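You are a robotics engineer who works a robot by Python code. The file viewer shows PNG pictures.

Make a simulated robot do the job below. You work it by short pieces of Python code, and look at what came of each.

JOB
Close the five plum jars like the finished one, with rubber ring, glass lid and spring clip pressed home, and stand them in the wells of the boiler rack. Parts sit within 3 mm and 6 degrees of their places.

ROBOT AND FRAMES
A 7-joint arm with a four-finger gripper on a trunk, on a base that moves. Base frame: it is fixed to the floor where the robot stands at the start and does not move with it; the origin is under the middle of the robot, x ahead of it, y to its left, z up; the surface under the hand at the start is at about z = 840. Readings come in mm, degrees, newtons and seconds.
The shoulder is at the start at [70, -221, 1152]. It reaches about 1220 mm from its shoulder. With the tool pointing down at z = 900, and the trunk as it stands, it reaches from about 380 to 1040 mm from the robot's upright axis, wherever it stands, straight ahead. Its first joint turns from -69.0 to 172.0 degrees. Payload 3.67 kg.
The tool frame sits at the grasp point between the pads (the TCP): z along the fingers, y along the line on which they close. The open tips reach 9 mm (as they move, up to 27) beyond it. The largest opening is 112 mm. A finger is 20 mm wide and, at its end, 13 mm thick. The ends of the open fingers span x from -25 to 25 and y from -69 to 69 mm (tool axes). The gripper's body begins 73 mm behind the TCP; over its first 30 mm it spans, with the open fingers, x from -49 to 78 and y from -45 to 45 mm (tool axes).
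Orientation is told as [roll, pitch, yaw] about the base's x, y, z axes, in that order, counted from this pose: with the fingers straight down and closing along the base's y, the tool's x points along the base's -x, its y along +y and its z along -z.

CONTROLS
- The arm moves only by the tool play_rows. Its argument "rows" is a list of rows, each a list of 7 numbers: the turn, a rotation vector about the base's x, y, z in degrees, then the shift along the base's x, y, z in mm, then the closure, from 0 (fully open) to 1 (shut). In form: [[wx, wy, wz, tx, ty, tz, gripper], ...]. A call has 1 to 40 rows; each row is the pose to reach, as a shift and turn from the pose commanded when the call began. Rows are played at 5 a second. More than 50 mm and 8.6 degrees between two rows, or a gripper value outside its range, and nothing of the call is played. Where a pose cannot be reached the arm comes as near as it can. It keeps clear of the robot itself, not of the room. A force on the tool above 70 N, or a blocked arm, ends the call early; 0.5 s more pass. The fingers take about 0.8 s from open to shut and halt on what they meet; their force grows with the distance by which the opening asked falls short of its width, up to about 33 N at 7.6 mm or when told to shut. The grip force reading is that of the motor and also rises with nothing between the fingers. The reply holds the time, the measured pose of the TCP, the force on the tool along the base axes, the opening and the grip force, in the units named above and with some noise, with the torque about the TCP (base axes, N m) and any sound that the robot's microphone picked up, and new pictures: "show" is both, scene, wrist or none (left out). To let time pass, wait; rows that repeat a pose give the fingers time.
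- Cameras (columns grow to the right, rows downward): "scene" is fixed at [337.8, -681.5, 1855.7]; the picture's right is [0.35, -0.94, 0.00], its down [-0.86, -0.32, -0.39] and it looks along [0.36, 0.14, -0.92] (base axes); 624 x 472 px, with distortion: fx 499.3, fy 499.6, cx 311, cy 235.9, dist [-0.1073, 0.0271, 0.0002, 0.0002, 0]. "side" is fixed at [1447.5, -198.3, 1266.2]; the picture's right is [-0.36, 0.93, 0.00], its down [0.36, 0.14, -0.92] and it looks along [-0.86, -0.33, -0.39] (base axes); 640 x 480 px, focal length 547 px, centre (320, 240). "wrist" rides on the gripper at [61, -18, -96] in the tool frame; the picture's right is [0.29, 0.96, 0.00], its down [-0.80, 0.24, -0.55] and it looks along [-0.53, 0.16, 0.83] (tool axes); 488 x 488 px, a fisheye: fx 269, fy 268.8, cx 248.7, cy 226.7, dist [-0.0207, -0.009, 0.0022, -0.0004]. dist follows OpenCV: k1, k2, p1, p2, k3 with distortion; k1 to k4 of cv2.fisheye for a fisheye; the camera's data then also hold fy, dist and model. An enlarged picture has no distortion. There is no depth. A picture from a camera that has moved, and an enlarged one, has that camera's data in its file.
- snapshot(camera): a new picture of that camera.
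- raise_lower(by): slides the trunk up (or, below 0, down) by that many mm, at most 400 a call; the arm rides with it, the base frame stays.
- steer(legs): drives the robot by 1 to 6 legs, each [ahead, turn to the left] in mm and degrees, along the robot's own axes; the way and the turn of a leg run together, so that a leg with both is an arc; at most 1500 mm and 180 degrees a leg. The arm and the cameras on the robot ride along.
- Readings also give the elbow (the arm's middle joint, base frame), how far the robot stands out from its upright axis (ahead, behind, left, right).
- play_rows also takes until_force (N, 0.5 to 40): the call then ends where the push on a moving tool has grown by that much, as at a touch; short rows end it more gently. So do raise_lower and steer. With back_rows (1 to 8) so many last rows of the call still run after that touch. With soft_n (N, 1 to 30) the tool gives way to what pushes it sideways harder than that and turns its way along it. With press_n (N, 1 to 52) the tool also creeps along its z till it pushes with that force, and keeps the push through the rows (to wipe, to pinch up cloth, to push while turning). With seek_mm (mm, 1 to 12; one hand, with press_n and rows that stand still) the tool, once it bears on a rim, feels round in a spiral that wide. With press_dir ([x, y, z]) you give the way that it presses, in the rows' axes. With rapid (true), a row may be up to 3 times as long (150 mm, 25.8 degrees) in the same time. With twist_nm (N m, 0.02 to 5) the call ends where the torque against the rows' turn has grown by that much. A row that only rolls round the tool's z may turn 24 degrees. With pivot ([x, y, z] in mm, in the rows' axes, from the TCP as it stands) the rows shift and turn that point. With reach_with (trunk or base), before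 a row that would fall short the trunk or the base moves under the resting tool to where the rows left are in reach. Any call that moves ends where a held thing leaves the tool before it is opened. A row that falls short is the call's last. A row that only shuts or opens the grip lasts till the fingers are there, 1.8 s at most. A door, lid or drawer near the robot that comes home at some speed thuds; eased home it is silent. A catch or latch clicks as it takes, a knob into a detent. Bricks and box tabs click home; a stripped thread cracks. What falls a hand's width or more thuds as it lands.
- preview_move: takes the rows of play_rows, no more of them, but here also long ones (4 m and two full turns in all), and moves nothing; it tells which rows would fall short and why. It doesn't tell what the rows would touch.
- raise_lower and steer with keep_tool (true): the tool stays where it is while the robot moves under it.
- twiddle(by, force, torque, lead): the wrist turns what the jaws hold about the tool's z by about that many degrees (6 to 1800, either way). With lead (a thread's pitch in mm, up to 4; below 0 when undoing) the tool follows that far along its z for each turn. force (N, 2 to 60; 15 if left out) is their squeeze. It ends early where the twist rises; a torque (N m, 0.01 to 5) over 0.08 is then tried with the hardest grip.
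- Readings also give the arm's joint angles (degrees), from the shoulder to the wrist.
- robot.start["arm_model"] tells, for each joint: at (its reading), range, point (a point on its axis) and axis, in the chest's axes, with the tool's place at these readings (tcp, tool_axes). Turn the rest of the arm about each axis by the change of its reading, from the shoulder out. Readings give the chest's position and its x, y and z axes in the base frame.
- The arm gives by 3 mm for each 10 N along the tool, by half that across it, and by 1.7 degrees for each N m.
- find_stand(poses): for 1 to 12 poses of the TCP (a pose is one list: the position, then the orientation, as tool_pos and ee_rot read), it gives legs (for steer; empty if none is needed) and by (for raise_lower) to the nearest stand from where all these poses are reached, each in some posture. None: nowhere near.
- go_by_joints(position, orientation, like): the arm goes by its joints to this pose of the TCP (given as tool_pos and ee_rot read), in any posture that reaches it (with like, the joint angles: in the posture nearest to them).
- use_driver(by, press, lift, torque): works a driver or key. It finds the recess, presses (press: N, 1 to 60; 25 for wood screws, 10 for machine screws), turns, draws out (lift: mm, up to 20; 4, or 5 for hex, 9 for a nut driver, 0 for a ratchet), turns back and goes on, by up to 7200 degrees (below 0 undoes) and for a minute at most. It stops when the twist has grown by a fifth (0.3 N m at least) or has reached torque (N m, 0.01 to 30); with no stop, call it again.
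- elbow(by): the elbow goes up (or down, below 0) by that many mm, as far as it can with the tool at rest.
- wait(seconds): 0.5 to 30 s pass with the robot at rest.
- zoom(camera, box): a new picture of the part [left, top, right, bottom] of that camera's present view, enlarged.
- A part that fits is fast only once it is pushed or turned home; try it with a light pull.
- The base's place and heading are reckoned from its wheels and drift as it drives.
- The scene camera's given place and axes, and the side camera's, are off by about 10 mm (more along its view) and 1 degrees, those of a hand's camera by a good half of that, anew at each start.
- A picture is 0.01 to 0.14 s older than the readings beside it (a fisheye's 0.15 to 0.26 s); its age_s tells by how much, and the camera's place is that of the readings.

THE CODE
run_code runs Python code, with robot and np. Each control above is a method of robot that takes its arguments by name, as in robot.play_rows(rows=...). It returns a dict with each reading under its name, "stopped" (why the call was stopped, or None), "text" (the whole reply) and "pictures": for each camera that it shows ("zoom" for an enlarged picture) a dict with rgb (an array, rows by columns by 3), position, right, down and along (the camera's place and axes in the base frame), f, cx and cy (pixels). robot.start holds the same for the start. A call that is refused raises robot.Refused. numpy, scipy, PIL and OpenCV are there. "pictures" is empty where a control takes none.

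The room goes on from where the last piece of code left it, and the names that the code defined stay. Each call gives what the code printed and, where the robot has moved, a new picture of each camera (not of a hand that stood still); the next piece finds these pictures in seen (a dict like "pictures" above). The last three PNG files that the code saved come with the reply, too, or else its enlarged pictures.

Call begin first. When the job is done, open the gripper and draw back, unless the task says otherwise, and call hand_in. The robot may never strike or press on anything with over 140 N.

Request:
begin()

```text
The code runs in /workdir/runs/start0.
t: 0.0
tool_pos: [606.9, -188.4, 1117.8]
ee_rot: [0.0, 0.0, 0.1]
contact_force: [-0.4, 0.6, -0.7]
torque: [0.0, -0.02, -0.02]
opening: 112.1
grip_force: 0.0
joint angles: [164.4, 8.0, 9.6, 119.2, -14.0, -47.4, 16.8]
elbow: [244.8, -286.2, 1639.6]
trunk travel left (down, up): [-600.0, 240.0]
robot x, y, heading: [-0.3, -1.2, 0.1]
stands out: [672.0, 280.0, 300.0, 359.0]
chest position: [0.5, -0.5, 1151.3]
chest axes: [[1.0, 0.0, -0.0001], [0.0, 1.0, 0.0003], [0.0001, -0.0003, 1.0]]
at 0 s; pictures: scene, wrist, side
```

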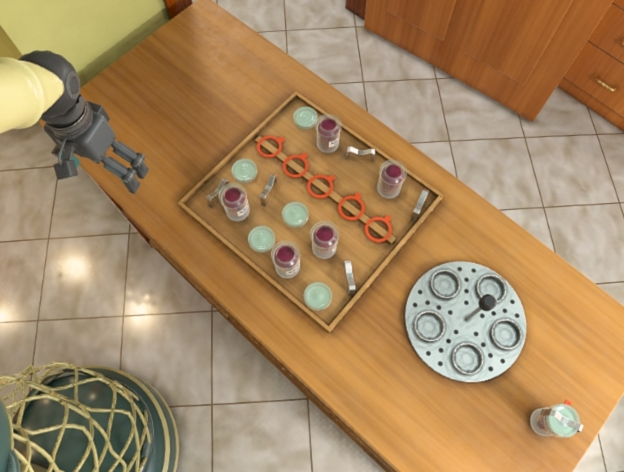

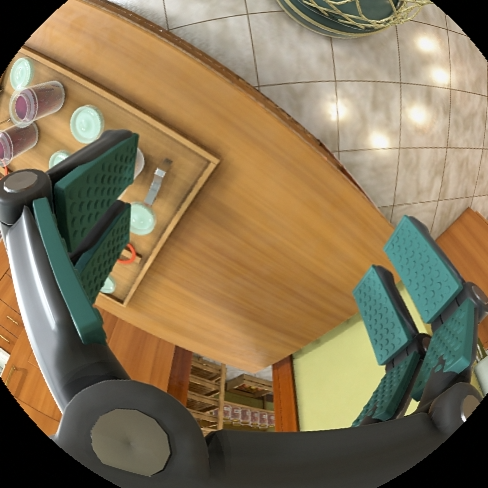

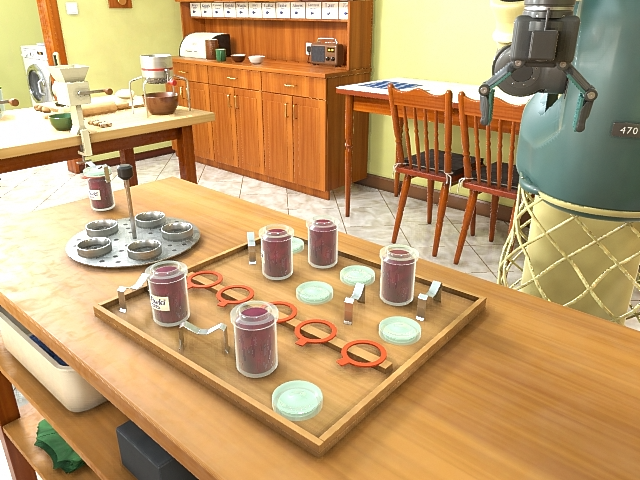

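```python
import numpy as np, cv2
from PIL import Image
print(robot.start.keys())
print(robot.start['arm_model'])
for k,v in robot.start['pictures'].items():
    print(k,{a:b for a,b in v.items() if a!='rgb'})
r=robot.zoom(camera='scene',box=[515,380,605,460])
Image.fromarray(r['pictures']['zoom']['rgb']).save('a.png')
print({a:b for a,b in r['pictures']['zoom'].items() if a!='rgb'}, r['pictures']['zoom']['rgb'].shape)
r=robot.zoom(camera='side',box=[60,150,150,220])
Image.fromarray(r['pictures']['zoom']['rgb']).save('b.png')
r=robot.zoom(camera='scene',box=[170,80,450,340])
Image.fromarray(r['pictures']['zoom']['rgb']).save('c.png')
```

```text
dict_keys(['stopped', 'text', 't', 'tool_pos', 'ee_rot', 'contact_force', 'torque', 'opening', 'grip_force', 'joint angles', 'elbow', 'trunk travel left (down, up)', 'robot x, y, heading', 'stands out', 'chest position', 'chest axes', 'pictures', 'arm_model'])
{'at': [164.39, 8.04, 9.61, 119.19, -13.97, -47.38, 16.76], 'range': [[-66.0, 170.0], [-23.0, 147.0], [-147.0, 147.0], [2.0, 144.0], [-164.0, 164.0], [-115.0, 115.0], [-172.0, 172.0]], 'point': [[69.8, -135.8, 0.1], [69.8, -221.1, 0.2], [111.4, -242.9, 148.9], [243.3, -287.7, 487.2], [377.0, -256.6, 409.3], [607.0, -187.3, 188.4], [607.0, -187.3, 133.4]], 'axis': [[0.0, -1.0, 0.0003], [0.9632, -0.0001, -0.2689], [0.2663, -0.1396, 0.9537], [-0.1237, 0.9763, 0.1775], [0.7046, 0.2124, -0.6771], [0.2888, -0.9574, 0.0003], [0.0002, -0.0002, -1.0]], 'slides': [False, False, False, False, False, False, False], 'tcp': [607.1, -187.3, -33.1], 'tool_axes': [[-1.0, -0.0004, -0.0002], [-0.0004, 1.0, -0.0002], [0.0002, -0.0002, -1.0]]}
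scene {'position': array([ 337.8, -681.5, 1855.7]), 'right': array([ 0.351 , -0.9364,  0.    ]), 'down': array([-0.864 , -0.3239, -0.3854]), 'along': array([ 0.3609,  0.1353, -0.9228]), 'f': 499.3, 'cx': 311.0, 'cy': 235.9, 'fy': 499.6, 'dist': array([-0.1073,  0.0271,  0.0002,  0.0002,  0.    ]), 'model': 'radial', 'age_s': 0.104}
wrist {'position': array([ 546.4, -207. , 1214.6]), 'right': array([-0.2884,  0.9575,  0.    ]), 'down': array([0.797 , 0.2401, 0.5542]), 'along': array([ 0.5306,  0.1598, -0.8324]), 'f': 269.0, 'cx': 248.7, 'cy': 226.7, 'fy': 268.8, 'dist': array([-0.0207, -0.009 ,  0.0022, -0.0004]), 'model': 'fisheye', 'age_s': 0.205}
side {'position': array([1447.5, -198.3, 1266.2]), 'right': array([-0.3595,  0.9332,  0.    ]), 'down': array([ 0.3618,  0.1394, -0.9218]), 'along': array([-0.8602, -0.3314, -0.3877]), 'f': 546.7, 'cx': 320.0, 'cy': 240.0, 'age_s': 0.113}
{'position': array([ 337.8, -681.5, 1855.7]), 'right': array([ 0.351 , -0.9364,  0.    ]), 'down': array([-0.864 , -0.3239, -0.3854]), 'along': array([ 0.3609,  0.1353, -0.9228]), 'f': 2639.1, 'cx': -1063.9, 'cy': -781.6, 'age_s': 0.104} (471, 624, 3)
at 0 s; pictures: a.png, b.png, c.png
```

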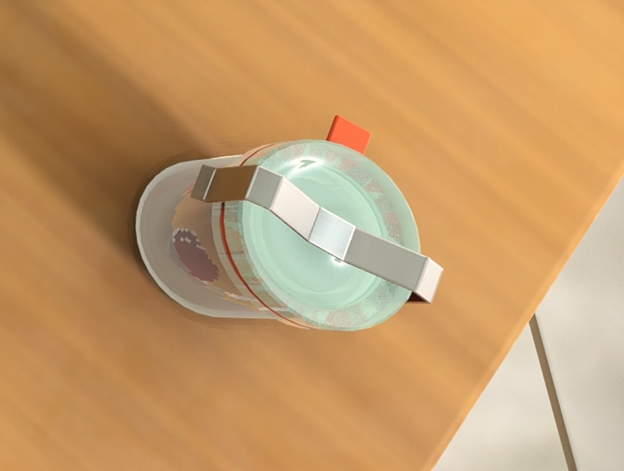

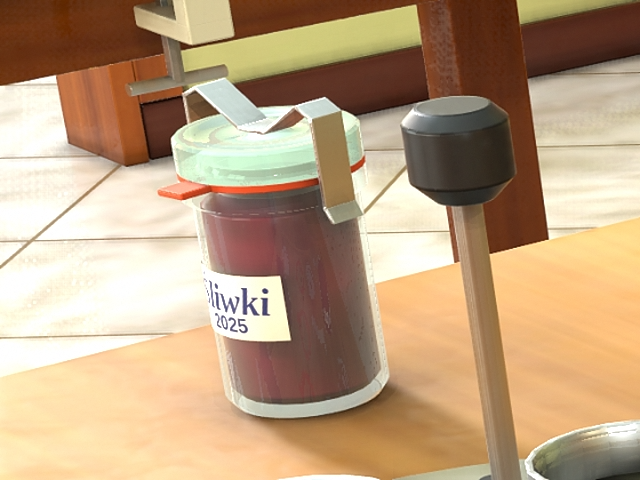

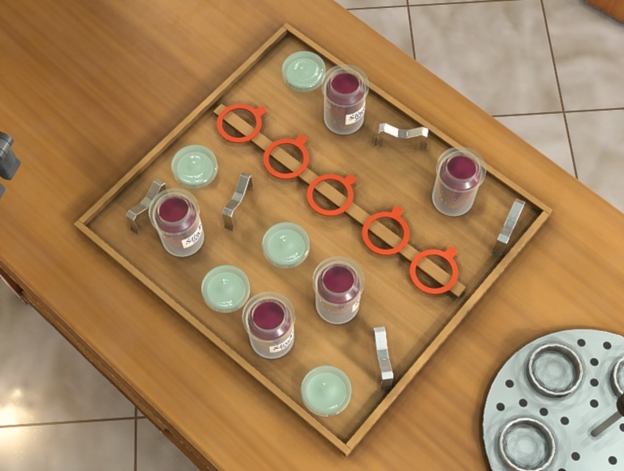

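```python
def Z(cam,box,fn):
    r=robot.zoom(camera=cam,box=box)
    p=r['pictures']['zoom']
    Image.fromarray(p['rgb']).save(fn)
    return p
z1=Z('side',[160,280,340,430],'a.png')
z2=Z('side',[300,230,460,380],'b.png')
z3=Z('side',[55,160,215,280],'c.png')
```

```text
at 0 s; pictures: a.png, b.png, c.png
```

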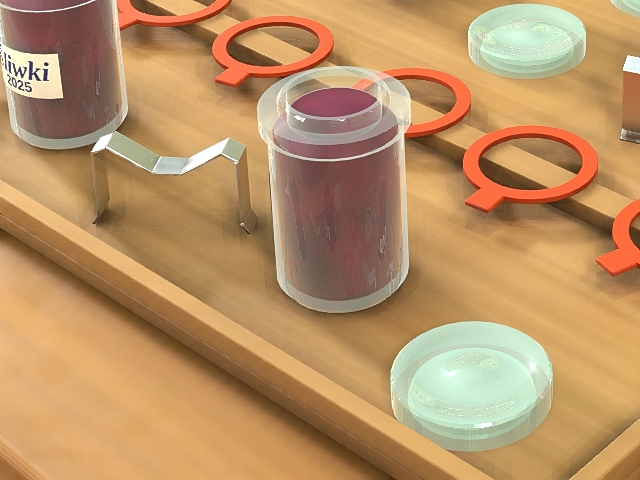

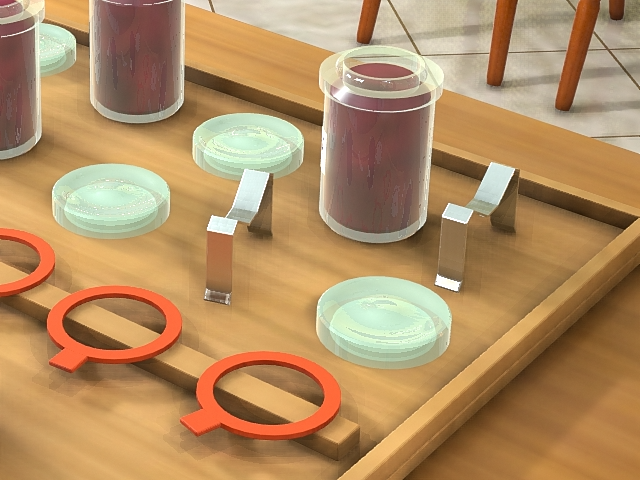

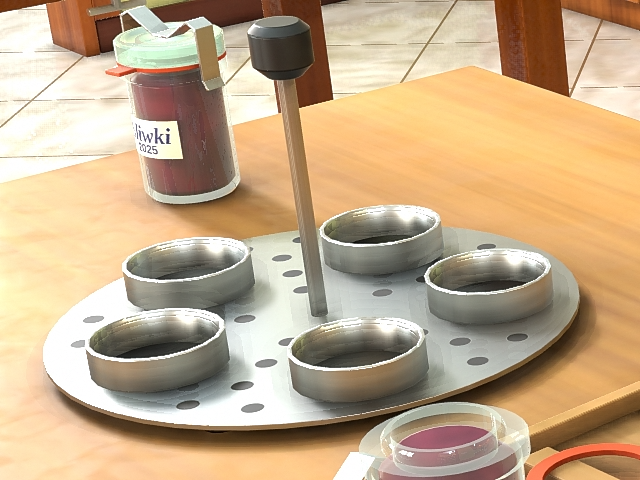

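```python
from scipy.spatial.transform import Rotation as Rot
from scipy.optimize import least_squares
np.set_printoptions(precision=1,suppress=True,linewidth=150)
def camR(c): return np.array([c['right'],c['down'],c['along']],float)
def ray(c,uv):
    uv=np.array(uv,float).reshape(-1,1,2)
    K=np.array([[c['f'],0,c['cx']],[0,c.get('fy',c['f']),c['cy']],[0,0,1]])
    if c.get('model')=='fisheye':
        x=(uv[:,0,0]-c['cx'])/c['f']; y=(uv[:,0,1]-c['cy'])/c['fy']
        td=np.hypot(x,y); t=td.copy(); k=c['dist']
        for _ in range(20):
            t=td/(1+k[0]*t**2+k[1]*t**4+k[2]*t**6+k[3]*t**8)
        s=np.sin(t)/np.maximum(td,1e-9)
        d=np.c_[x*s,y*s,np.cos(t)]
    else:
        n=cv2.undistortPoints(uv,K,np.array(c['dist'],float) if 'dist' in c else None).reshape(-1,2)
        d=np.c_[n,np.ones(len(n))]
    d=d@camR(c); d/=np.linalg.norm(d,axis=1)[:,None]
    return d
def proj(c,P):
    P=np.array(P,float).reshape(-1,3)
    q=(P-np.array(c['position']))@np.linalg.inv(camR(c))
    if c.get('model')=='fisheye':
        r=np.hypot(q[:,0],q[:,1]); t=np.arctan2(r,q[:,2]); k=c['dist']
        td=t*(1+k[0]*t**2+k[1]*t**4+k[2]*t**6+k[3]*t**8)
        s=td/np.maximum(r,1e-9)
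        return np.c_[c['cx']+c['f']*q[:,0]*s,c['cy']+c['fy']*q[:,1]*s]
    x=q[:,0]/q[:,2]; y=q[:,1]/q[:,2]
    if 'dist' in c:
        k=c['dist']; r2=x*x+y*y; f=1+k[0]*r2+k[1]*r2*r2+k[4]*r2**3
        x,y=x*f+2*k[2]*x*y+k[3]*(r2+2*x*x), y*f+k[2]*(r2+2*y*y)+2*k[3]*x*y
    return np.c_[c['cx']+c['f']*x,c['cy']+c.get('fy',c['f'])*y]
def onz(c,uv,z):
    d=ray(c,uv); p=np.array(c['position'],float)
    return p+d*((z-p[2])/d[:,2])[:,None]
def tri(obs):
    A=np.zeros((3,3));b=np.zeros(3)
    for c,uv in obs:
        d=ray(c,uv)[0]; M=np.eye(3)-np.outer(d,d); A+=M; b+=M@np.array(c['position'])
    P=np.linalg.solve(A,b)
    res=[np.linalg.norm(np.cross(ray(c,uv)[0],P-np.array(c['position']))) for c,uv in obs]
    return P,np.array(res)
SC=robot.start['pictures']['scene']; SD=robot.start['pictures']['side']
pairs={'trayA':((296,93),(320,447)),'trayB':((442,197),(95,308)),'trayD':((179,204),(486,297)),
'ring1':((269,146),(363,353)),'ring2':((295,165),(316,332)),'ring4':((351,207),(235,295)),'ring5':((378,229),(204,279)),
'jarA':((329,125),(254,311)),'jarB':((393,172),(167,268)),'jarC':((233,195),(399,250)),'jarD':((325,233),(277,231)),'jarE':((285,254),(323,221)),
'lidA':((305,117),(297,396)),'lidB':((244,169),(399,326)),'lidC':((295,213),(314,290)),'lidD':((261,237),(357,272)),
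'knob':((487,302),(124,170)),'fin':((563,419),(97,170)),'w1':((445,283),(145,246)),'w2':((429,325),(177,228)),'w3':((467,358),(150,217)),'w4':((507,333),(102,225)),'w5':((491,288),(94,244))}
for k,(a,b) in pairs.items():
    print(k,*tri([(SC,a),(SD,b)]))
```

```text
trayA [1062.4 -358.6  869.5] [11.1 11.1]
trayB [ 911.5 -770.9  862.5] [9. 9.]
trayD [ 691.5 -230.7  871.1] [5.6 5.6]
ring1 [ 897.4 -360.4  872.9] [6.9 6.9]
ring2 [ 870.9 -434.4  871.2] [7.8 7.8]
ring4 [ 814.8 -588.3  869.3] [7.7 7.7]
ring5 [ 785.3 -660.5  869.5] [7.1 7.1]
jarA [ 953.6 -482.7  938.9] [9.8 9.8]
jarB [ 888.6 -650.6  938.1] [8.9 8.9]
jarC [ 723.5 -359.   940.9] [5.6 5.6]
jarD [ 709.6 -564.5  937.3] [7. 7.]
jarE [ 641.3 -508.3  937.5] [4.5 4.5]
lidA [1001.6 -407.4  872. ] [9.3 9.3]
lidB [ 821.  -331.9  873.9] [5.7 5.7]
lidC [ 759.4 -479.7  870.2] [6. 6.]
lidD [ 681.  -434.   872.8] [4.6 4.6]
knob [ 662.5 -893.2  994.8] [3.8 3.8]
fin [  521.1 -1091.3   938.1] [2.6 2.6]
w1 [ 715.8 -827.8  873.8] [7.2 7.2]
w2 [ 621. -822.  874.] [5. 5.]
w3 [ 584.3 -912.3  872.1] [3.9 3.9]
w4 [ 658.1 -974.7  873.5] [6.4 6.4]
w5 [ 739.1 -922.4  872.8] [6.6 6.6]
at 0 s; pictures: none, as the robot has not moved
```

```python
import pickle, time
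R0=np.diag([-1.,1,-1])
def Rof(rpy): return Rot.from_euler('xyz',rpy,degrees=True).as_matrix()@R0
S={'last':robot.start,'g':0.0}
def upd(r):
    if 'tool_pos' in r: S['last']=r
    return r
def pos(): return np.array(S['last']['tool_pos'],float)
def rpy(): return np.array(S['last']['ee_rot'],float)
def brief(r=None):
    r=r or S['last']
    print('t',r['t'],'pos',r['tool_pos'],'rot',r['ee_rot'],'F',r['contact_force'],'T',r['torque'],'open',r['opening'],'gf',r['grip_force'],'stop',r['stopped'])
def mkrows(dp,dw,g,step=40,astep=7,hold=0,g0=None):
    n=int(max(1,np.ceil(np.linalg.norm(dp)/step),np.ceil(np.linalg.norm(dw)/astep)))
    rows=[[*(np.array(dw)*(i+1)/n),*(np.array(dp)*(i+1)/n),g] for i in range(n)]
    rows+= [rows[-1]]*hold
    return [[float(x) for x in r] for r in rows]
def delta(p,o):
    dp=np.array(p,float)-pos()
    dw=Rot.from_matrix(Rof(o)@Rof(rpy()).T).as_rotvec(degrees=True)
    return dp,dw
for nm,p in dict(lidA=[1001,-407,880],jarA=[953,-482,990],jarB=[888,-650,990],w5=[739,-922,1000],w4=[658,-975,1000]).items():
    for yaw in (-110,-20,70):
        dp,dw=delta(p,[0,0,yaw])
        r=robot.preview_move(rows=[[*map(float,dw),*map(float,dp),0]])
        print(nm,yaw,r['text'][:300])
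```

```text
lidA -110 every row is in reach
lidA -20 every row is in reach
lidA 70 every row is in reach
jarA -110 every row is in reach
jarA -20 every row is in reach
jarA 70 every row is in reach
jarB -110 every row is in reach
jarB -20 every row is in reach
jarB 70 every row is in reach
w5 -110 every row is in reach
w5 -20 every row is in reach
w5 70 every row is in reach
w4 -110 every row is in reach
w4 -20 every row is in reach
w4 70 every row is in reach
at 0 s; pictures: scene, wrist, side
```

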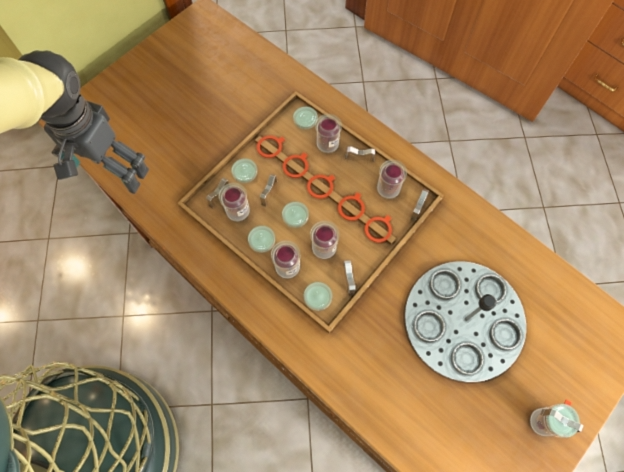

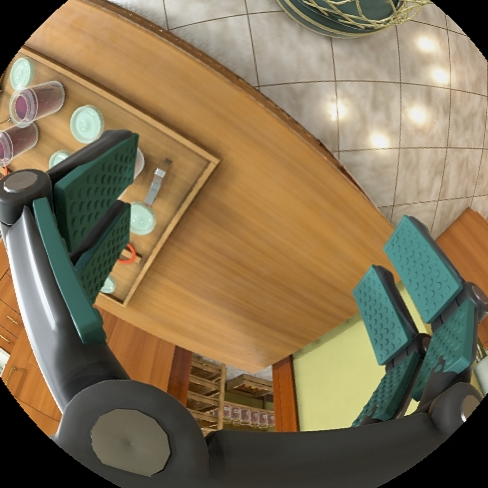

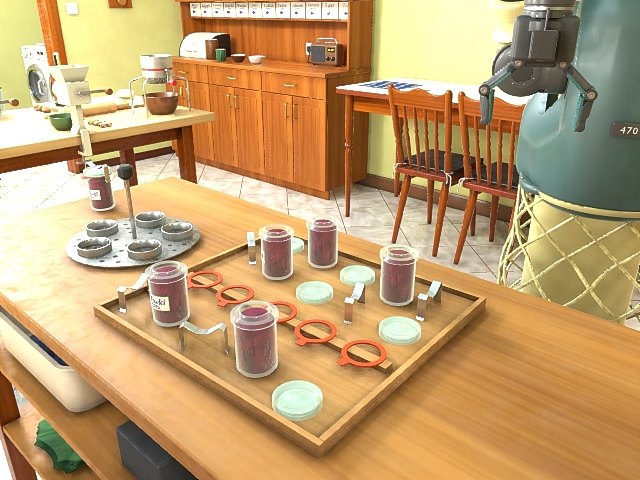

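```python
def move(p,o=None,g=None,step=30,astep=7,hold=1,fix=True,tol=0.5,**kw):
    if o is None: o=S.get('o',rpy())
    if np.isscalar(o): o=[0,0,o]
    if g is None: g=S['g']
    S['g']=g; S['o']=o
    dp,dw=delta(p,o)
    rows=mkrows(dp,dw,g,step,astep,hold)
    assert len(rows)<=40,len(rows)
    r=upd(robot.play_rows(rows=rows,**kw))
    if r['stopped']: print('STOPPED',r['stopped']); return r
    if fix:
        for _ in range(2):
            dp,dw=delta(p,o)
            if np.linalg.norm(dp)<tol and np.linalg.norm(dw)<0.3: break
            if np.linalg.norm(dp)>8: print('far off',dp); break
            r=upd(robot.play_rows(rows=mkrows(dp,dw,g,hold=1)))
    return r
V=[]
def view(box=None,fn=None,keep=True):
    r=robot.snapshot(camera='wrist') if box is None else robot.zoom(camera='wrist',box=box)
    c=dict(list(r['pictures'].values())[0])
    c['tp']=pos(); c['tr']=rpy()
    if keep: V.append(c)
    if fn: Image.fromarray(c['rgb']).save(fn)
    return c
r=move([800,-480,1050],-20); brief(); print(r['text'])
r=robot.snapshot(camera='wrist'); print(r.keys(), r['text'])
c=view([130,110,370,350],'a.png'); print({a:b for a,b in c.items() if a!='rgb'},c['rgb'].shape)
```

```text
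t 5.7 pos [800.9, -479.7, 1049.3] rot [-0.1, 0.0, -19.8] F [-0.2, 0.0, 0.2] T [-0.01, 0.01, 0.0] open 112.1 gf 0.0 stop None
t: 5.7
tool_pos: [800.9, -479.7, 1049.3]
ee_rot: [-0.1, 0.0, -19.8]
contact_force: [-0.2, 0.0, 0.2]
torque: [-0.01, 0.01, 0.0]
opening: 112.1
grip_force: 0.0
joint angles: [142.9, 20.6, -5.8, 85.7, -15.5, -55.3, 11.4]
elbow: [392.0, -404.9, 1515.6]
joints allow a turn about the tool's z of: [210.0, -210.0]
trunk travel left (down, up): [-600.0, 240.0]
robot x, y, heading: [-0.3, -1.2, 0.1]
stands out: [859.0, 280.0, 300.0, 560.0]
chest position: [0.3, -0.9, 1151.5]
chest axes: [[1.0, 0.0, 0.0], [0.0, 1.0, 0.0007], [0.0, -0.0007, 1.0]]
dict_keys(['stopped', 'text', 'taken', 'pictures']) taken
{'position': array([ 736.9, -475.9, 1147.1]), 'right': array([ 0.1,  1. , -0. ]), 'down': array([ 0.8, -0. ,  0.6]), 'along': array([ 0.6, -0. , -0.8]), 'f': 463.9, 'cx': 240.7, 'cy': 235.8, 'age_s': 0.208, 'tp': array([ 800.9, -479.7, 1049.3]), 'tr': array([ -0.1,   0. , -19.8])} (488, 488, 3)
at 6 s; pictures: scene, wrist, side, a.png
```

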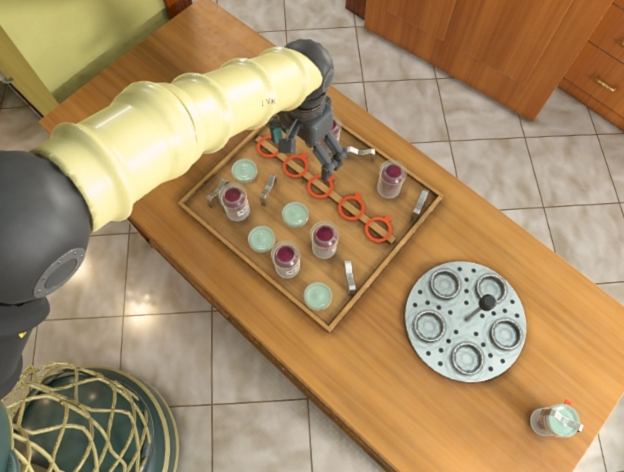

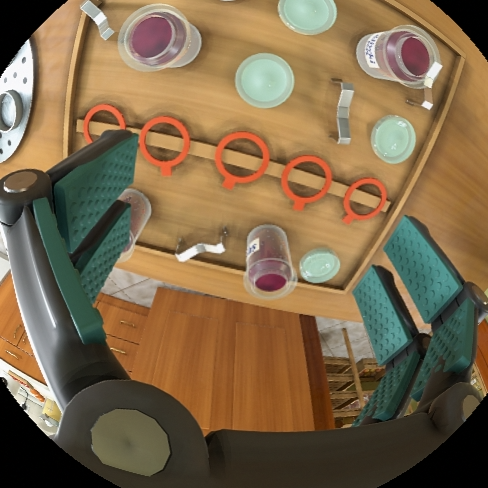

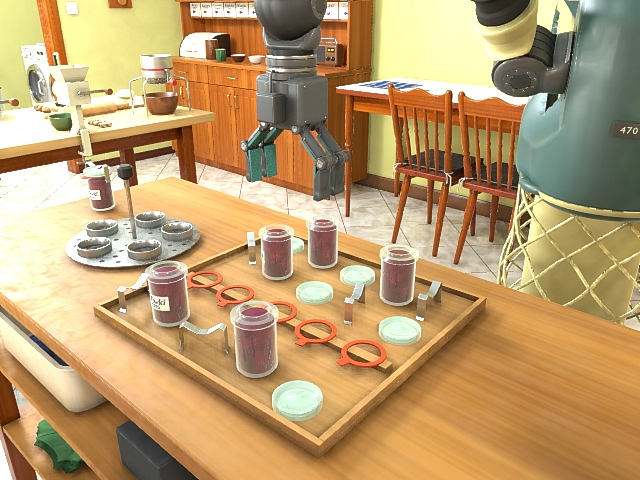

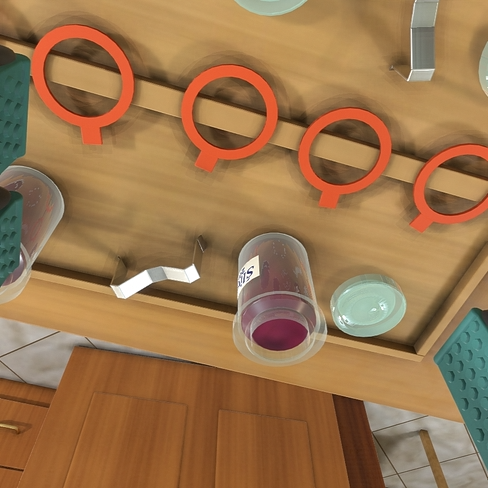

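```python
np.set_printoptions(precision=2,suppress=True,linewidth=150)
for i in range(4):
    upd(robot.wait(seconds=0.5)); brief()
for d in ([-1,0,0],[-1,0,0],[0,1,0],[0,1,0],[0,0,1],[0,0,1],[1,0,0],[1,0,0],[0,0,-1],[0,0,-1]):
    upd(robot.play_rows(rows=[[0,0,0,*d,0]]*2)); print(d,end=' '); brief()
c=view([170,20,330,180],'a.png',keep=False); print({a:b for a,b in c.items() if a!='rgb'},c['rgb'].shape)
```

```text
t 6.2 pos [801.1, -479.6, 1049.3] rot [-0.1, 0.0, -19.8] F [0.3, 0.4, 0.1] T [0.0, -0.01, 0.01] open 112.1 gf 0.1 stop None
t 6.7 pos [801.1, -479.5, 1049.3] rot [-0.1, 0.0, -19.8] F [-0.6, -0.9, 0.1] T [0.01, -0.02, -0.01] open 112.1 gf 0.0 stop None
t 7.2 pos [801.1, -479.5, 1049.3] rot [-0.1, 0.0, -19.8] F [0.1, -0.6, -0.9] T [-0.01, -0.01, -0.02] open 112.1 gf 0.1 stop None
t 7.7 pos [801.1, -479.5, 1049.3] rot [-0.1, 0.0, -19.8] F [0.3, -0.1, -0.5] T [0.01, -0.02, 0.01] open 112.1 gf 0.0 stop None
[-1, 0, 0] t 8.2 pos [801.1, -479.5, 1049.3] rot [-0.1, 0.0, -19.8] F [0.1, 0.0, -0.5] T [0.0, 0.0, 0.03] open 112.1 gf 0.0 stop None
[-1, 0, 0] t 9.0 pos [799.4, -480.0, 1050.1] rot [-0.1, 0.0, -19.8] F [1.0, -0.7, 0.3] T [0.01, -0.03, 0.03] open 112.1 gf 0.2 stop None
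[0, 1, 0] t 9.5 pos [798.4, -477.7, 1050.3] rot [-0.1, 0.0, -19.8] F [-0.7, -0.1, 0.1] T [0.02, 0.02, -0.03] open 112.1 gf 0.0 stop None
[0, 1, 0] t 10.3 pos [798.5, -477.7, 1050.5] rot [-0.1, 0.0, -19.8] F [0.1, 0.2, 0.3] T [-0.02, 0.02, 0.0] open 112.1 gf 0.1 stop None
[0, 0, 1] t 11.0 pos [797.9, -478.8, 1051.1] rot [-0.1, 0.0, -19.8] F [0.3, -0.4, 0.0] T [0.0, 0.04, 0.03] open 112.1 gf 0.0 stop None
[0, 0, 1] t 11.5 pos [798.6, -478.2, 1052.6] rot [-0.1, 0.0, -19.8] F [0.1, -0.5, -0.6] T [-0.01, -0.03, 0.01] open 112.1 gf 0.1 stop None
[1, 0, 0] t 12.0 pos [798.4, -476.4, 1051.8] rot [-0.1, 0.0, -19.8] F [-0.8, 0.7, -0.5] T [-0.03, -0.01, -0.02] open 112.1 gf 0.1 stop None
[1, 0, 0] t 12.5 pos [801.5, -476.7, 1053.8] rot [-0.1, 0.0, -19.8] F [0.1, -0.2, 0.2] T [-0.03, 0.0, 0.0] open 112.1 gf 0.1 stop None
[0, 0, -1] t 13.1 pos [800.9, -478.0, 1051.5] rot [-0.1, 0.0, -19.8] F [-0.1, -0.1, 0.0] T [-0.01, 0.0, -0.01] open 112.1 gf 0.1 stop None
[0, 0, -1] t 13.7 pos [800.7, -477.3, 1050.0] rot [-0.1, 0.0, -19.8] F [0.0, -0.3, -0.1] T [-0.02, -0.01, 0.02] open 112.1 gf 0.1 stop None
{'position': array([ 738.2, -474.7, 1147.9]), 'right': array([0.05, 1.  , 0.  ]), 'down': array([ 0.83, -0.04,  0.55]), 'along': array([ 0.55, -0.03, -0.83]), 'f': 563.3, 'cx': 239.7, 'cy': 586.8, 'age_s': 0.207, 'tp': array([ 800.7, -477.3, 1050. ]), 'tr': array([ -0.1,   0. , -19.8])} (488, 488, 3)
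at 14 s; pictures: scene, wrist, side, a.png
```

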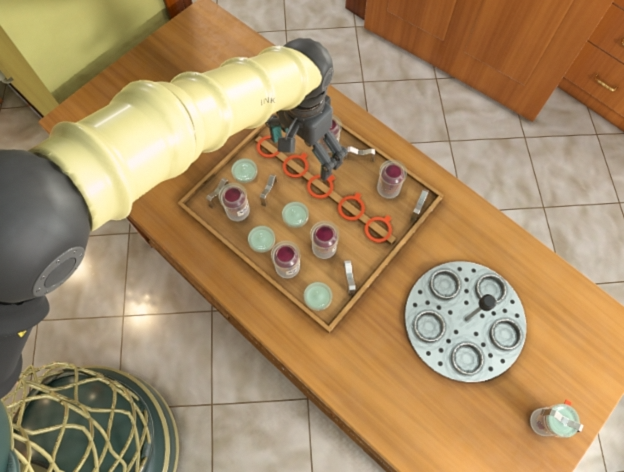

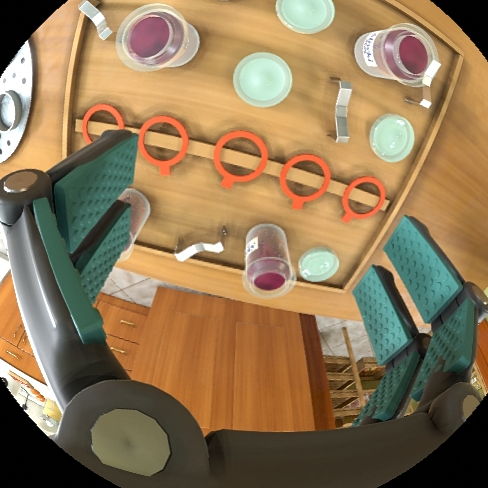

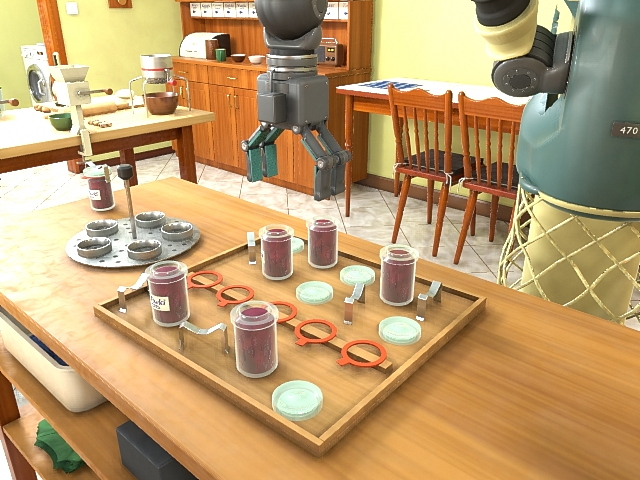

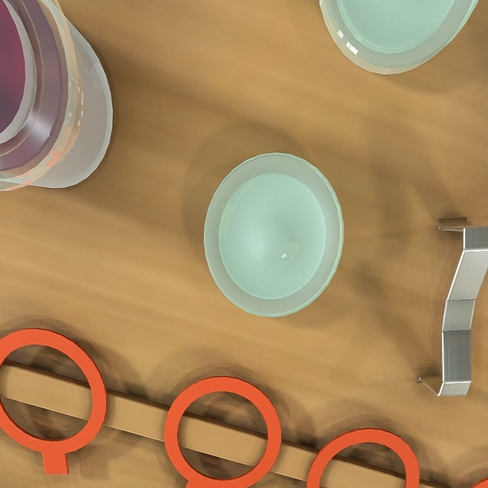

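```python
def zoomat(P,half_mm,fn=None,keep=False,cam='wrist'):
    c0=view(keep=False) if cam=='wrist' else (SC if cam=='scene' else SD)
    P=np.array(P,float)
    uv=proj(c0,P)[0]
    d=np.linalg.norm(P-c0['position'])
    h=half_mm/d*c0['f']
    H,W=c0['rgb'].shape[:2]
    box=[max(0,uv[0]-h),max(0,uv[1]-h),min(W,uv[0]+h),min(H,uv[1]+h)]
    r=robot.zoom(camera=cam,box=[int(round(b)) for b in box])
    c=dict(r['pictures']['zoom']); c['tp']=pos(); c['tr']=rpy(); c['open']=S['last']['opening']
    if fn: Image.fromarray(c['rgb']).save(fn)
    if keep: V.append(c)
    return c
RG=np.array([[897.4,-360.4,865],[870.9,-434.4,865],[843,-511,865],[814.8,-588.3,865],[785.3,-660.5,865]])
CAL=[]
def calview(p,o,idx):
    move(p,o,fix=False); upd(robot.wait(seconds=0.5))
    for i in idx:
        c=zoomat(RG[i],50); c['ring']=i; CAL.append(c)
calview([835,-505,1000],-20,[1,2,3])
calview([835,-505,1000],-65,[1,2,3])
calview([843,-500,1000],-110,[2,3,4])
calview([843,-500,1100],-110,[1,2,3,4])
calview([860,-470,1100],-20,[0,1,2,3])
calview([843,-510,1000],25,[1,2,3])
calview([843,-520,1000],70,[0,1,2])
brief(); print(S['last']['joint angles'])
def sheet(ims,n,fn,s=244):
    ims=[cv2.resize(i,(s,int(s*i.shape[0]/i.shape[1])),interpolation=cv2.INTER_AREA) for i in ims]
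    h=max(i.shape[0] for i in ims)
    out=np.zeros((h*int(np.ceil(len(ims)/n)),s*n,3),np.uint8)
    for k,i in enumerate(ims): out[(k//n)*h:(k//n)*h+i.shape[0],(k%n)*s:(k%n+1)*s]=i
    Image.fromarray(out).save(fn)
sheet([c['rgb'] for c in CAL],6,'a.png',200)
```

```text
t 30.3 pos [840.7, -519.9, 999.3] rot [0.4, -0.2, 69.8] F [0.2, 0.1, 1.0] T [-0.02, -0.01, 0.03] open 112.1 gf 0.1 stop None
[133.7, 35.6, 12.8, 76.4, -38.2, -62.4, -67.5]
at 30 s; pictures: scene, wrist, side, a.png
```

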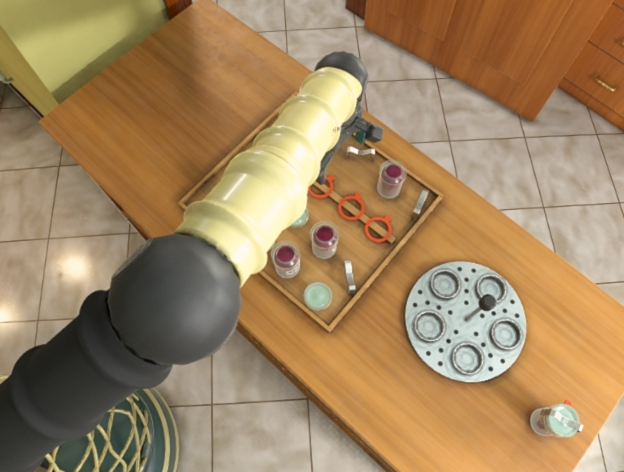

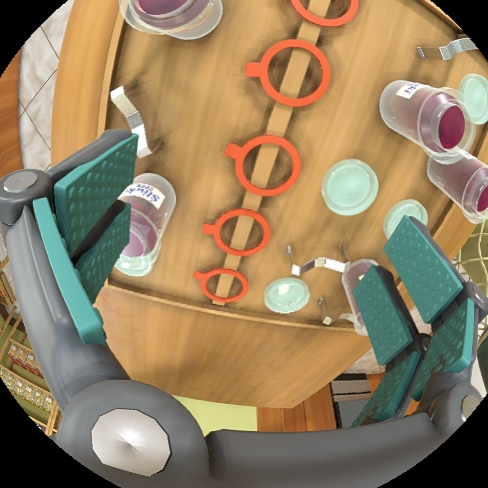

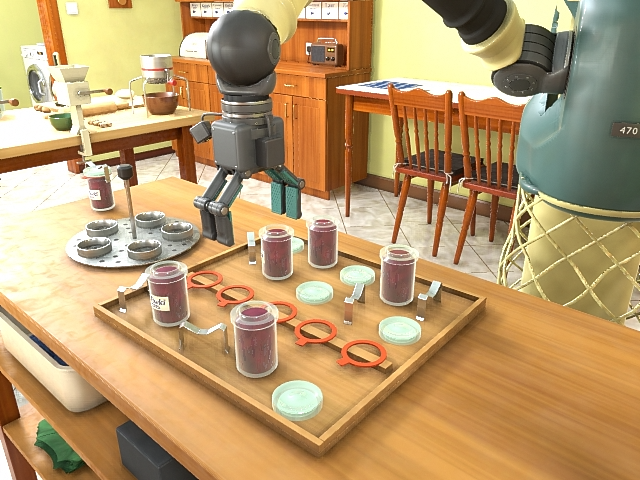

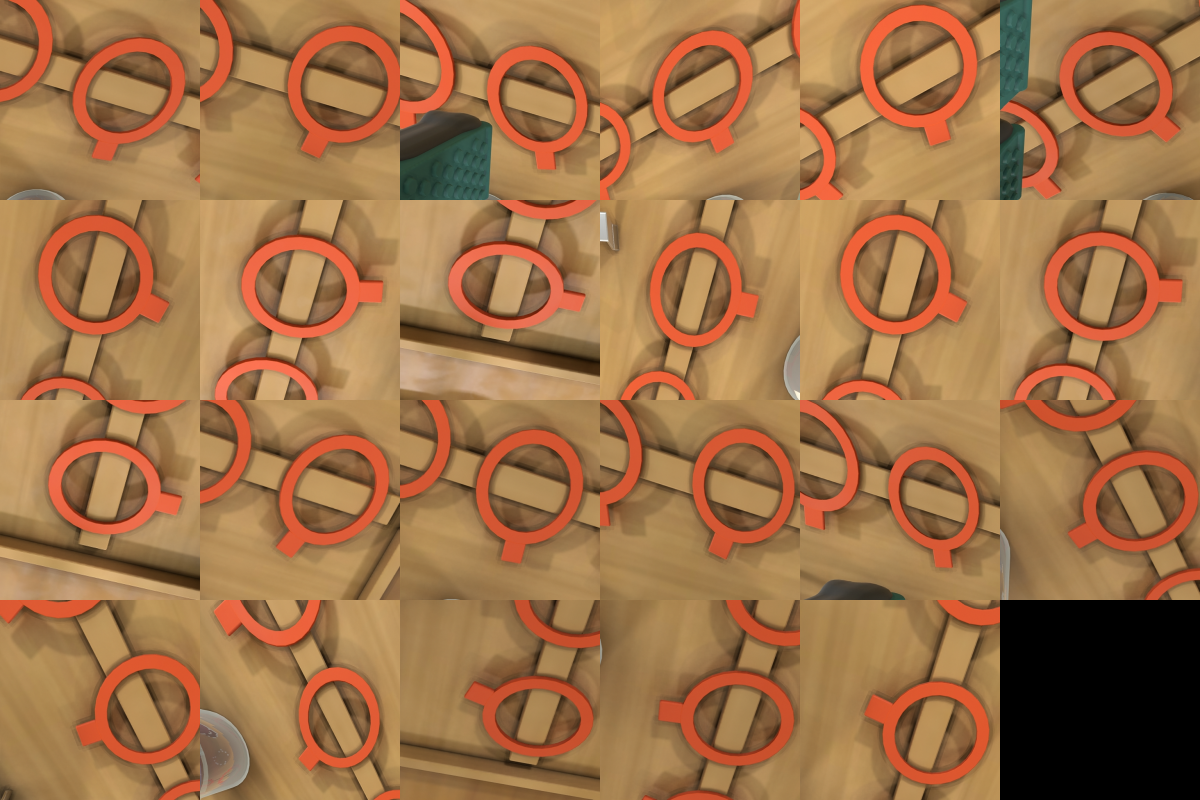

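```python
def orange(rgb):
    a=rgb.astype(float)+1
    return (a[...,0]-a[...,1])/(a[...,0]+a[...,1])  # wood ~0.13, ring ~0.4
def ring_contours(c,th=0.27):
    o=cv2.GaussianBlur(orange(c['rgb']),(0,0),0.8)
    o2=cv2.resize(o,None,fx=2,fy=2,interpolation=cv2.INTER_LINEAR)
    m=(o2>th).astype(np.uint8)
    m=cv2.morphologyEx(m,cv2.MORPH_OPEN,np.ones((5,5),np.uint8))
    cs,h=cv2.findContours(m,cv2.RETR_CCOMP,cv2.CHAIN_APPROX_NONE)
    best=None
    for i,cc in enumerate(cs):
        if h[0][i][3]>=0:
            a=cv2.contourArea(cc)
            if a>20000:
                d=np.linalg.norm(cc[:,0].mean(0)-np.array(m.shape[::-1])/2)
                if best is None or d<best[0]: best=(d,i,h[0][i][3])
    if best is None: return None
    f=lambda cc:(cc[::12,0]+0.5)/2-0.5
    return f(cs[best[1]]),f(cs[best[2]])
def corr(c,x):
    c=dict(c); Rm=camR(c)
    c['position']=np.array(c['position'])+x[:3]@Rm
    Rn=Rot.from_rotvec(x[3:6],degrees=True).as_matrix().T@Rm
    c['right'],c['down'],c['along']=Rn
    return c
for c in CAL: c['con']=ring_contours(c)
print([c['con'] is not None for c in CAL])
def ringres(cc,con,ctr,zt,th,ri,ro):
    out=[]
    for k,pts in enumerate(con):
        a=np.linalg.norm(onz(cc,pts,zt)[:,:2]-ctr,axis=1); b=np.linalg.norm(onz(cc,pts,zt-th)[:,:2]-ctr,axis=1)
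        out.append(np.maximum(a,b)-ri if k==0 else np.minimum(a,b)-ro)
    return np.concatenate(out)
def res(x):
    return np.concatenate([ringres(corr(c,x[:6]),c['con'],x[10+2*c['ring']:12+2*c['ring']],x[6],x[7],x[8],x[9]) for c in CAL if c['con'] is not None])
x0=np.r_[np.zeros(6),865,3,22,29,RG[:,:2].ravel()]
s=least_squares(res,x0,loss='soft_l1',f_scale=1)
s=least_squares(res,s.x,loss='cauchy',f_scale=0.3)
print(s.x[:6],s.x[6:10],s.x[10:].reshape(-1,2),np.median(abs(s.fun)))
x=s.x
for c in CAL:
    if c['con'] is None: continue
    cc=corr(c,x[:6]); ctr=x[10+2*c['ring']:12+2*c['ring']]
    q=least_squares(lambda d:ringres(cc,c['con'],ctr+d,*x[6:10]),[0,0],loss='cauchy',f_scale=0.3)
    print(c['ring'],c['tr'],q.x,np.median(abs(q.fun)).round(2))
```

```text
[True, True, True, True, True, True, True, True, True, True, True, True, True, True, True, True, True, True, True, True, True, True, True]
[ -6.09  25.33 -31.73   0.16  -0.63   0.49] [915.11   2.11  22.23  28.95] [[ 890.47 -349.78]
 [ 862.73 -425.47]
 [ 833.47 -495.61]
 [ 807.24 -577.93]
 [ 779.14 -648.68]] 0.1629582552859965
1 [ -0.1   0.  -19.8] [ 0.27 -0.14] 0.09
2 [ -0.1   0.  -19.8] [ 0.29 -0.05] 0.06
3 [ -0.1   0.  -19.8] [ 0.29 -0.05] 0.11
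1 [  0.2   0.3 -65.1] [-1.95 -0.63] 0.09
2 [  0.2   0.3 -65.1] [-1.75 -0.61] 0.06
3 [  0.2   0.3 -65.1] [-1.54 -0.58] 0.07
2 [   0.    -0.4 -110.2] [0.07 0.19] 0.07
3 [   0.    -0.4 -110.2] [0.09 0.08] 0.1
4 [   0.    -0.4 -110.2] [-0.06  0.1 ] 0.12
1 [  -0.3    0.  -110.1] [0.07 0.19] 0.07
2 [  -0.3    0.  -110.1] [ 0.06 -0.12] 0.07
3 [  -0.3    0.  -110.1] [ 0.05 -0.05] 0.08
4 [  -0.3    0.  -110.1] [ 0.05 -0.09] 0.09
0 [  0.    0.2 -19.8] [ 0.09 -0.07] 0.11
1 [  0.    0.2 -19.8] [0.02 0.03] 0.06
2 [  0.    0.2 -19.8] [-0.09 -0.02] 0.05
3 [  0.    0.2 -19.8] [-0.13  0.03] 0.07
1 [-0.1  0.2 25.1] [-0.44 -0.57] 0.17
2 [-0.1  0.2 25.1] [-0.3  -0.16] 0.1
3 [-0.1  0.2 25.1] [-0.12  0.03] 0.07
0 [ 0.4 -0.2 69.8] [-0.13  0.1 ] 0.1
1 [ 0.4 -0.2 69.8] [-0.08  0.1 ] 0.09
2 [ 0.4 -0.2 69.8] [0.02 0.18] 0.07
at 30 s; pictures: none, as the robot has not moved
```

```python
RG[:,:2]=x[10:].reshape(-1,2)+[0,0]
n0=len(CAL)
calview([843,-510,1040],[0,0,25],[1,2])
calview([800,-500,1040],[0,-20,-20],[1,2])
calview([850,-500,1050],[0,25,-20],[1,2])
calview([835,-540,1050],[22,0,-20],[1,2])
calview([835,-470,1050],[-22,0,-20],[1,2])
calview([835,-505,1000],-65,[1,2])
calview([843,-500,1000],-110,[2,3])
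calview([835,-505,1000],-65,[1,2])
calview([835,-505,1000],-20,[1,2])
for c in CAL[n0:]: c['con']=ring_contours(c)
s=least_squares(res,x0,loss='soft_l1',f_scale=1)
s=least_squares(res,s.x,loss='soft_l1',f_scale=0.5)
print(s.x[:6],s.x[6:10],s.x[10:].reshape(-1,2),np.median(abs(s.fun)))
x=s.x
def report(x):
  for c in CAL:
    if c['con'] is None: print('none'); continue
    cc=corr(c,x[:6]); ctr=x[10+2*c['ring']:12+2*c['ring']]
    q=least_squares(lambda d:ringres(cc,c['con'],ctr+d[:2],x[6]+d[2],*x[7:10]),[0,0,0],loss='cauchy',f_scale=0.3)
    print(c['ring'],c['tp'],c['tr'],q.x,np.median(abs(q.fun)).round(2))
report(x)
```

```text
[-7.21 -5.18 15.61  0.29  0.05 -0.45] [858.78   1.93  22.17  29.1 ] [[ 887.55 -348.9 ]
 [ 860.93 -425.2 ]
 [ 833.2  -495.9 ]
 [ 808.92 -578.48]
 [ 782.53 -649.65]] 0.387863619641756
1 [ 833.4 -504.5 1001.9] [ -0.1   0.  -19.8] [ 0.94  0.77 -1.43] 0.09
2 [ 833.4 -504.5 1001.9] [ -0.1   0.  -19.8] [ 0.57  0.42 -0.84] 0.11
3 [ 833.4 -504.5 1001.9] [ -0.1   0.  -19.8] [0.12 0.19 0.  ] 0.11
1 [ 835.9 -503.8  997.3] [  0.2   0.3 -65.1] [-1.21  0.18 -1.22] 0.1
2 [ 835.9 -503.8  997.3] [  0.2   0.3 -65.1] [-1.32 -0.14 -0.92] 0.12
3 [ 835.9 -503.8  997.3] [  0.2   0.3 -65.1] [-1.47 -0.6  -1.01] 0.1
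2 [ 842.3 -501.8 1001.9] [   0.    -0.4 -110.2] [ 0.33 -0.25 -0.34] 0.09
3 [ 842.3 -501.8 1001.9] [   0.    -0.4 -110.2] [ 0.08 -0.68 -0.57] 0.12
4 [ 842.3 -501.8 1001.9] [   0.    -0.4 -110.2] [-0.53 -1.4  -1.36] 0.13
1 [ 843.7 -502.1 1098.8] [  -0.3    0.  -110.1] [ 0.43  0.57 -0.26] 0.11
2 [ 843.7 -502.1 1098.8] [  -0.3    0.  -110.1] [ 0.3   0.19 -0.37] 0.1
3 [ 843.7 -502.1 1098.8] [  -0.3    0.  -110.1] [-0.05 -0.3  -1.25] 0.11
4 [ 843.7 -502.1 1098.8] [  -0.3    0.  -110.1] [-0.41 -0.74 -1.56] 0.11
0 [ 862.6 -468.3 1100. ] [  0.    0.2 -19.8] [ 0.9   0.86 -2.05] 0.1
1 [ 862.6 -468.3 1100. ] [  0.    0.2 -19.8] [ 0.97  0.45 -1.29] 0.1
2 [ 862.6 -468.3 1100. ] [  0.    0.2 -19.8] [ 0.66  0.15 -1.06] 0.09
3 [ 862.6 -468.3 1100. ] [  0.    0.2 -19.8] [ 0.28 -0.17 -0.7 ] 0.11
1 [ 842.  -508.4 1001. ] [-0.1  0.2 25.1] [-0.06  0.84 -2.4 ] 0.08
2 [ 842.  -508.4 1001. ] [-0.1  0.2 25.1] [-0.34  0.37 -1.43] 0.1
3 [ 842.  -508.4 1001. ] [-0.1  0.2 25.1] [-0.57 -0.09 -0.7 ] 0.1
0 [ 840.7 -519.9  999.3] [ 0.4 -0.2 69.8] [-1.02  2.25 -2.01] 0.09
1 [ 840.7 -519.9  999.3] [ 0.4 -0.2 69.8] [-0.71  1.71 -1.64] 0.07
2 [ 840.7 -519.9  999.3] [ 0.4 -0.2 69.8] [-0.84  1.3  -1.25] 0.07
1 [ 845.  -510.1 1041.4] [ 0.  0. 25.] [ 0.57  0.58 -1.74] 0.08
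2 [ 845.  -510.1 1041.4] [ 0.  0. 25.] [ 0.38  0.1  -1.  ] 0.09
1 [ 800.6 -499.7 1040.8] [ -0.2 -19.8 -20.1] [ 0.61  0.48 -0.7 ] 0.1
2 [ 800.6 -499.7 1040.8] [ -0.2 -19.8 -20.1] [ 0.21  0.09 -0.38] 0.09
1 [ 848.2 -501.2 1048.5] [ -0.1  24.7 -20.3] [-1.28 -0.1  -2.  ] 0.1
2 [ 848.2 -501.2 1048.5] [ -0.1  24.7 -20.3] [-1.3  -0.56 -1.37] 0.09
1 [ 834.7 -540.5 1048.5] [ 21.8   0.  -19.8] [-0.08  0.09 -2.25] 0.07
2 [ 834.7 -540.5 1048.5] [ 21.8   0.  -19.8] [-0.29 -0.47 -1.28] 0.1
1 [ 835.4 -470.4 1051.3] [-21.8   0.2 -19.6] [ 0.11  0.07 -1.62] 0.12
2 [ 835.4 -470.4 1051.3] [-21.8   0.2 -19.6] [-0.25 -0.19 -0.97] 0.11
1 [ 835.6 -503.6  998.6] [ -0.2   0.1 -65.1] [-0.4   0.15 -0.86] 0.08
2 [ 835.6 -503.6  998.6] [ -0.2   0.1 -65.1] [-0.45 -0.23 -0.82] 0.1
2 [ 843.4 -501.3  999.5] [   0.    -0.1 -110.1] [-0.24 -0.07 -0.65] 0.09
3 [ 843.4 -501.3  999.5] [   0.    -0.1 -110.1] [-0.35 -0.52 -0.77] 0.11
1 [ 833.1 -504.1 1001.9] [  0.3   0.1 -65. ] [ 0.15  0.93 -1.07] 0.09
2 [ 833.1 -504.1 1001.9] [  0.3   0.1 -65. ] [-0.08  0.6  -0.6 ] 0.11
1 [ 835.2 -505.2 1000.9] [  0.    0.2 -19.8] [ 0.93  0.9  -1.96] 0.09
2 [ 835.2 -505.2 1000.9] [  0.    0.2 -19.8] [ 0.67  0.51 -1.1 ] 0.1
at 54 s; pictures: scene, wrist, side, 154_zoom.png, 158_zoom.png, 160_zoom.png
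```

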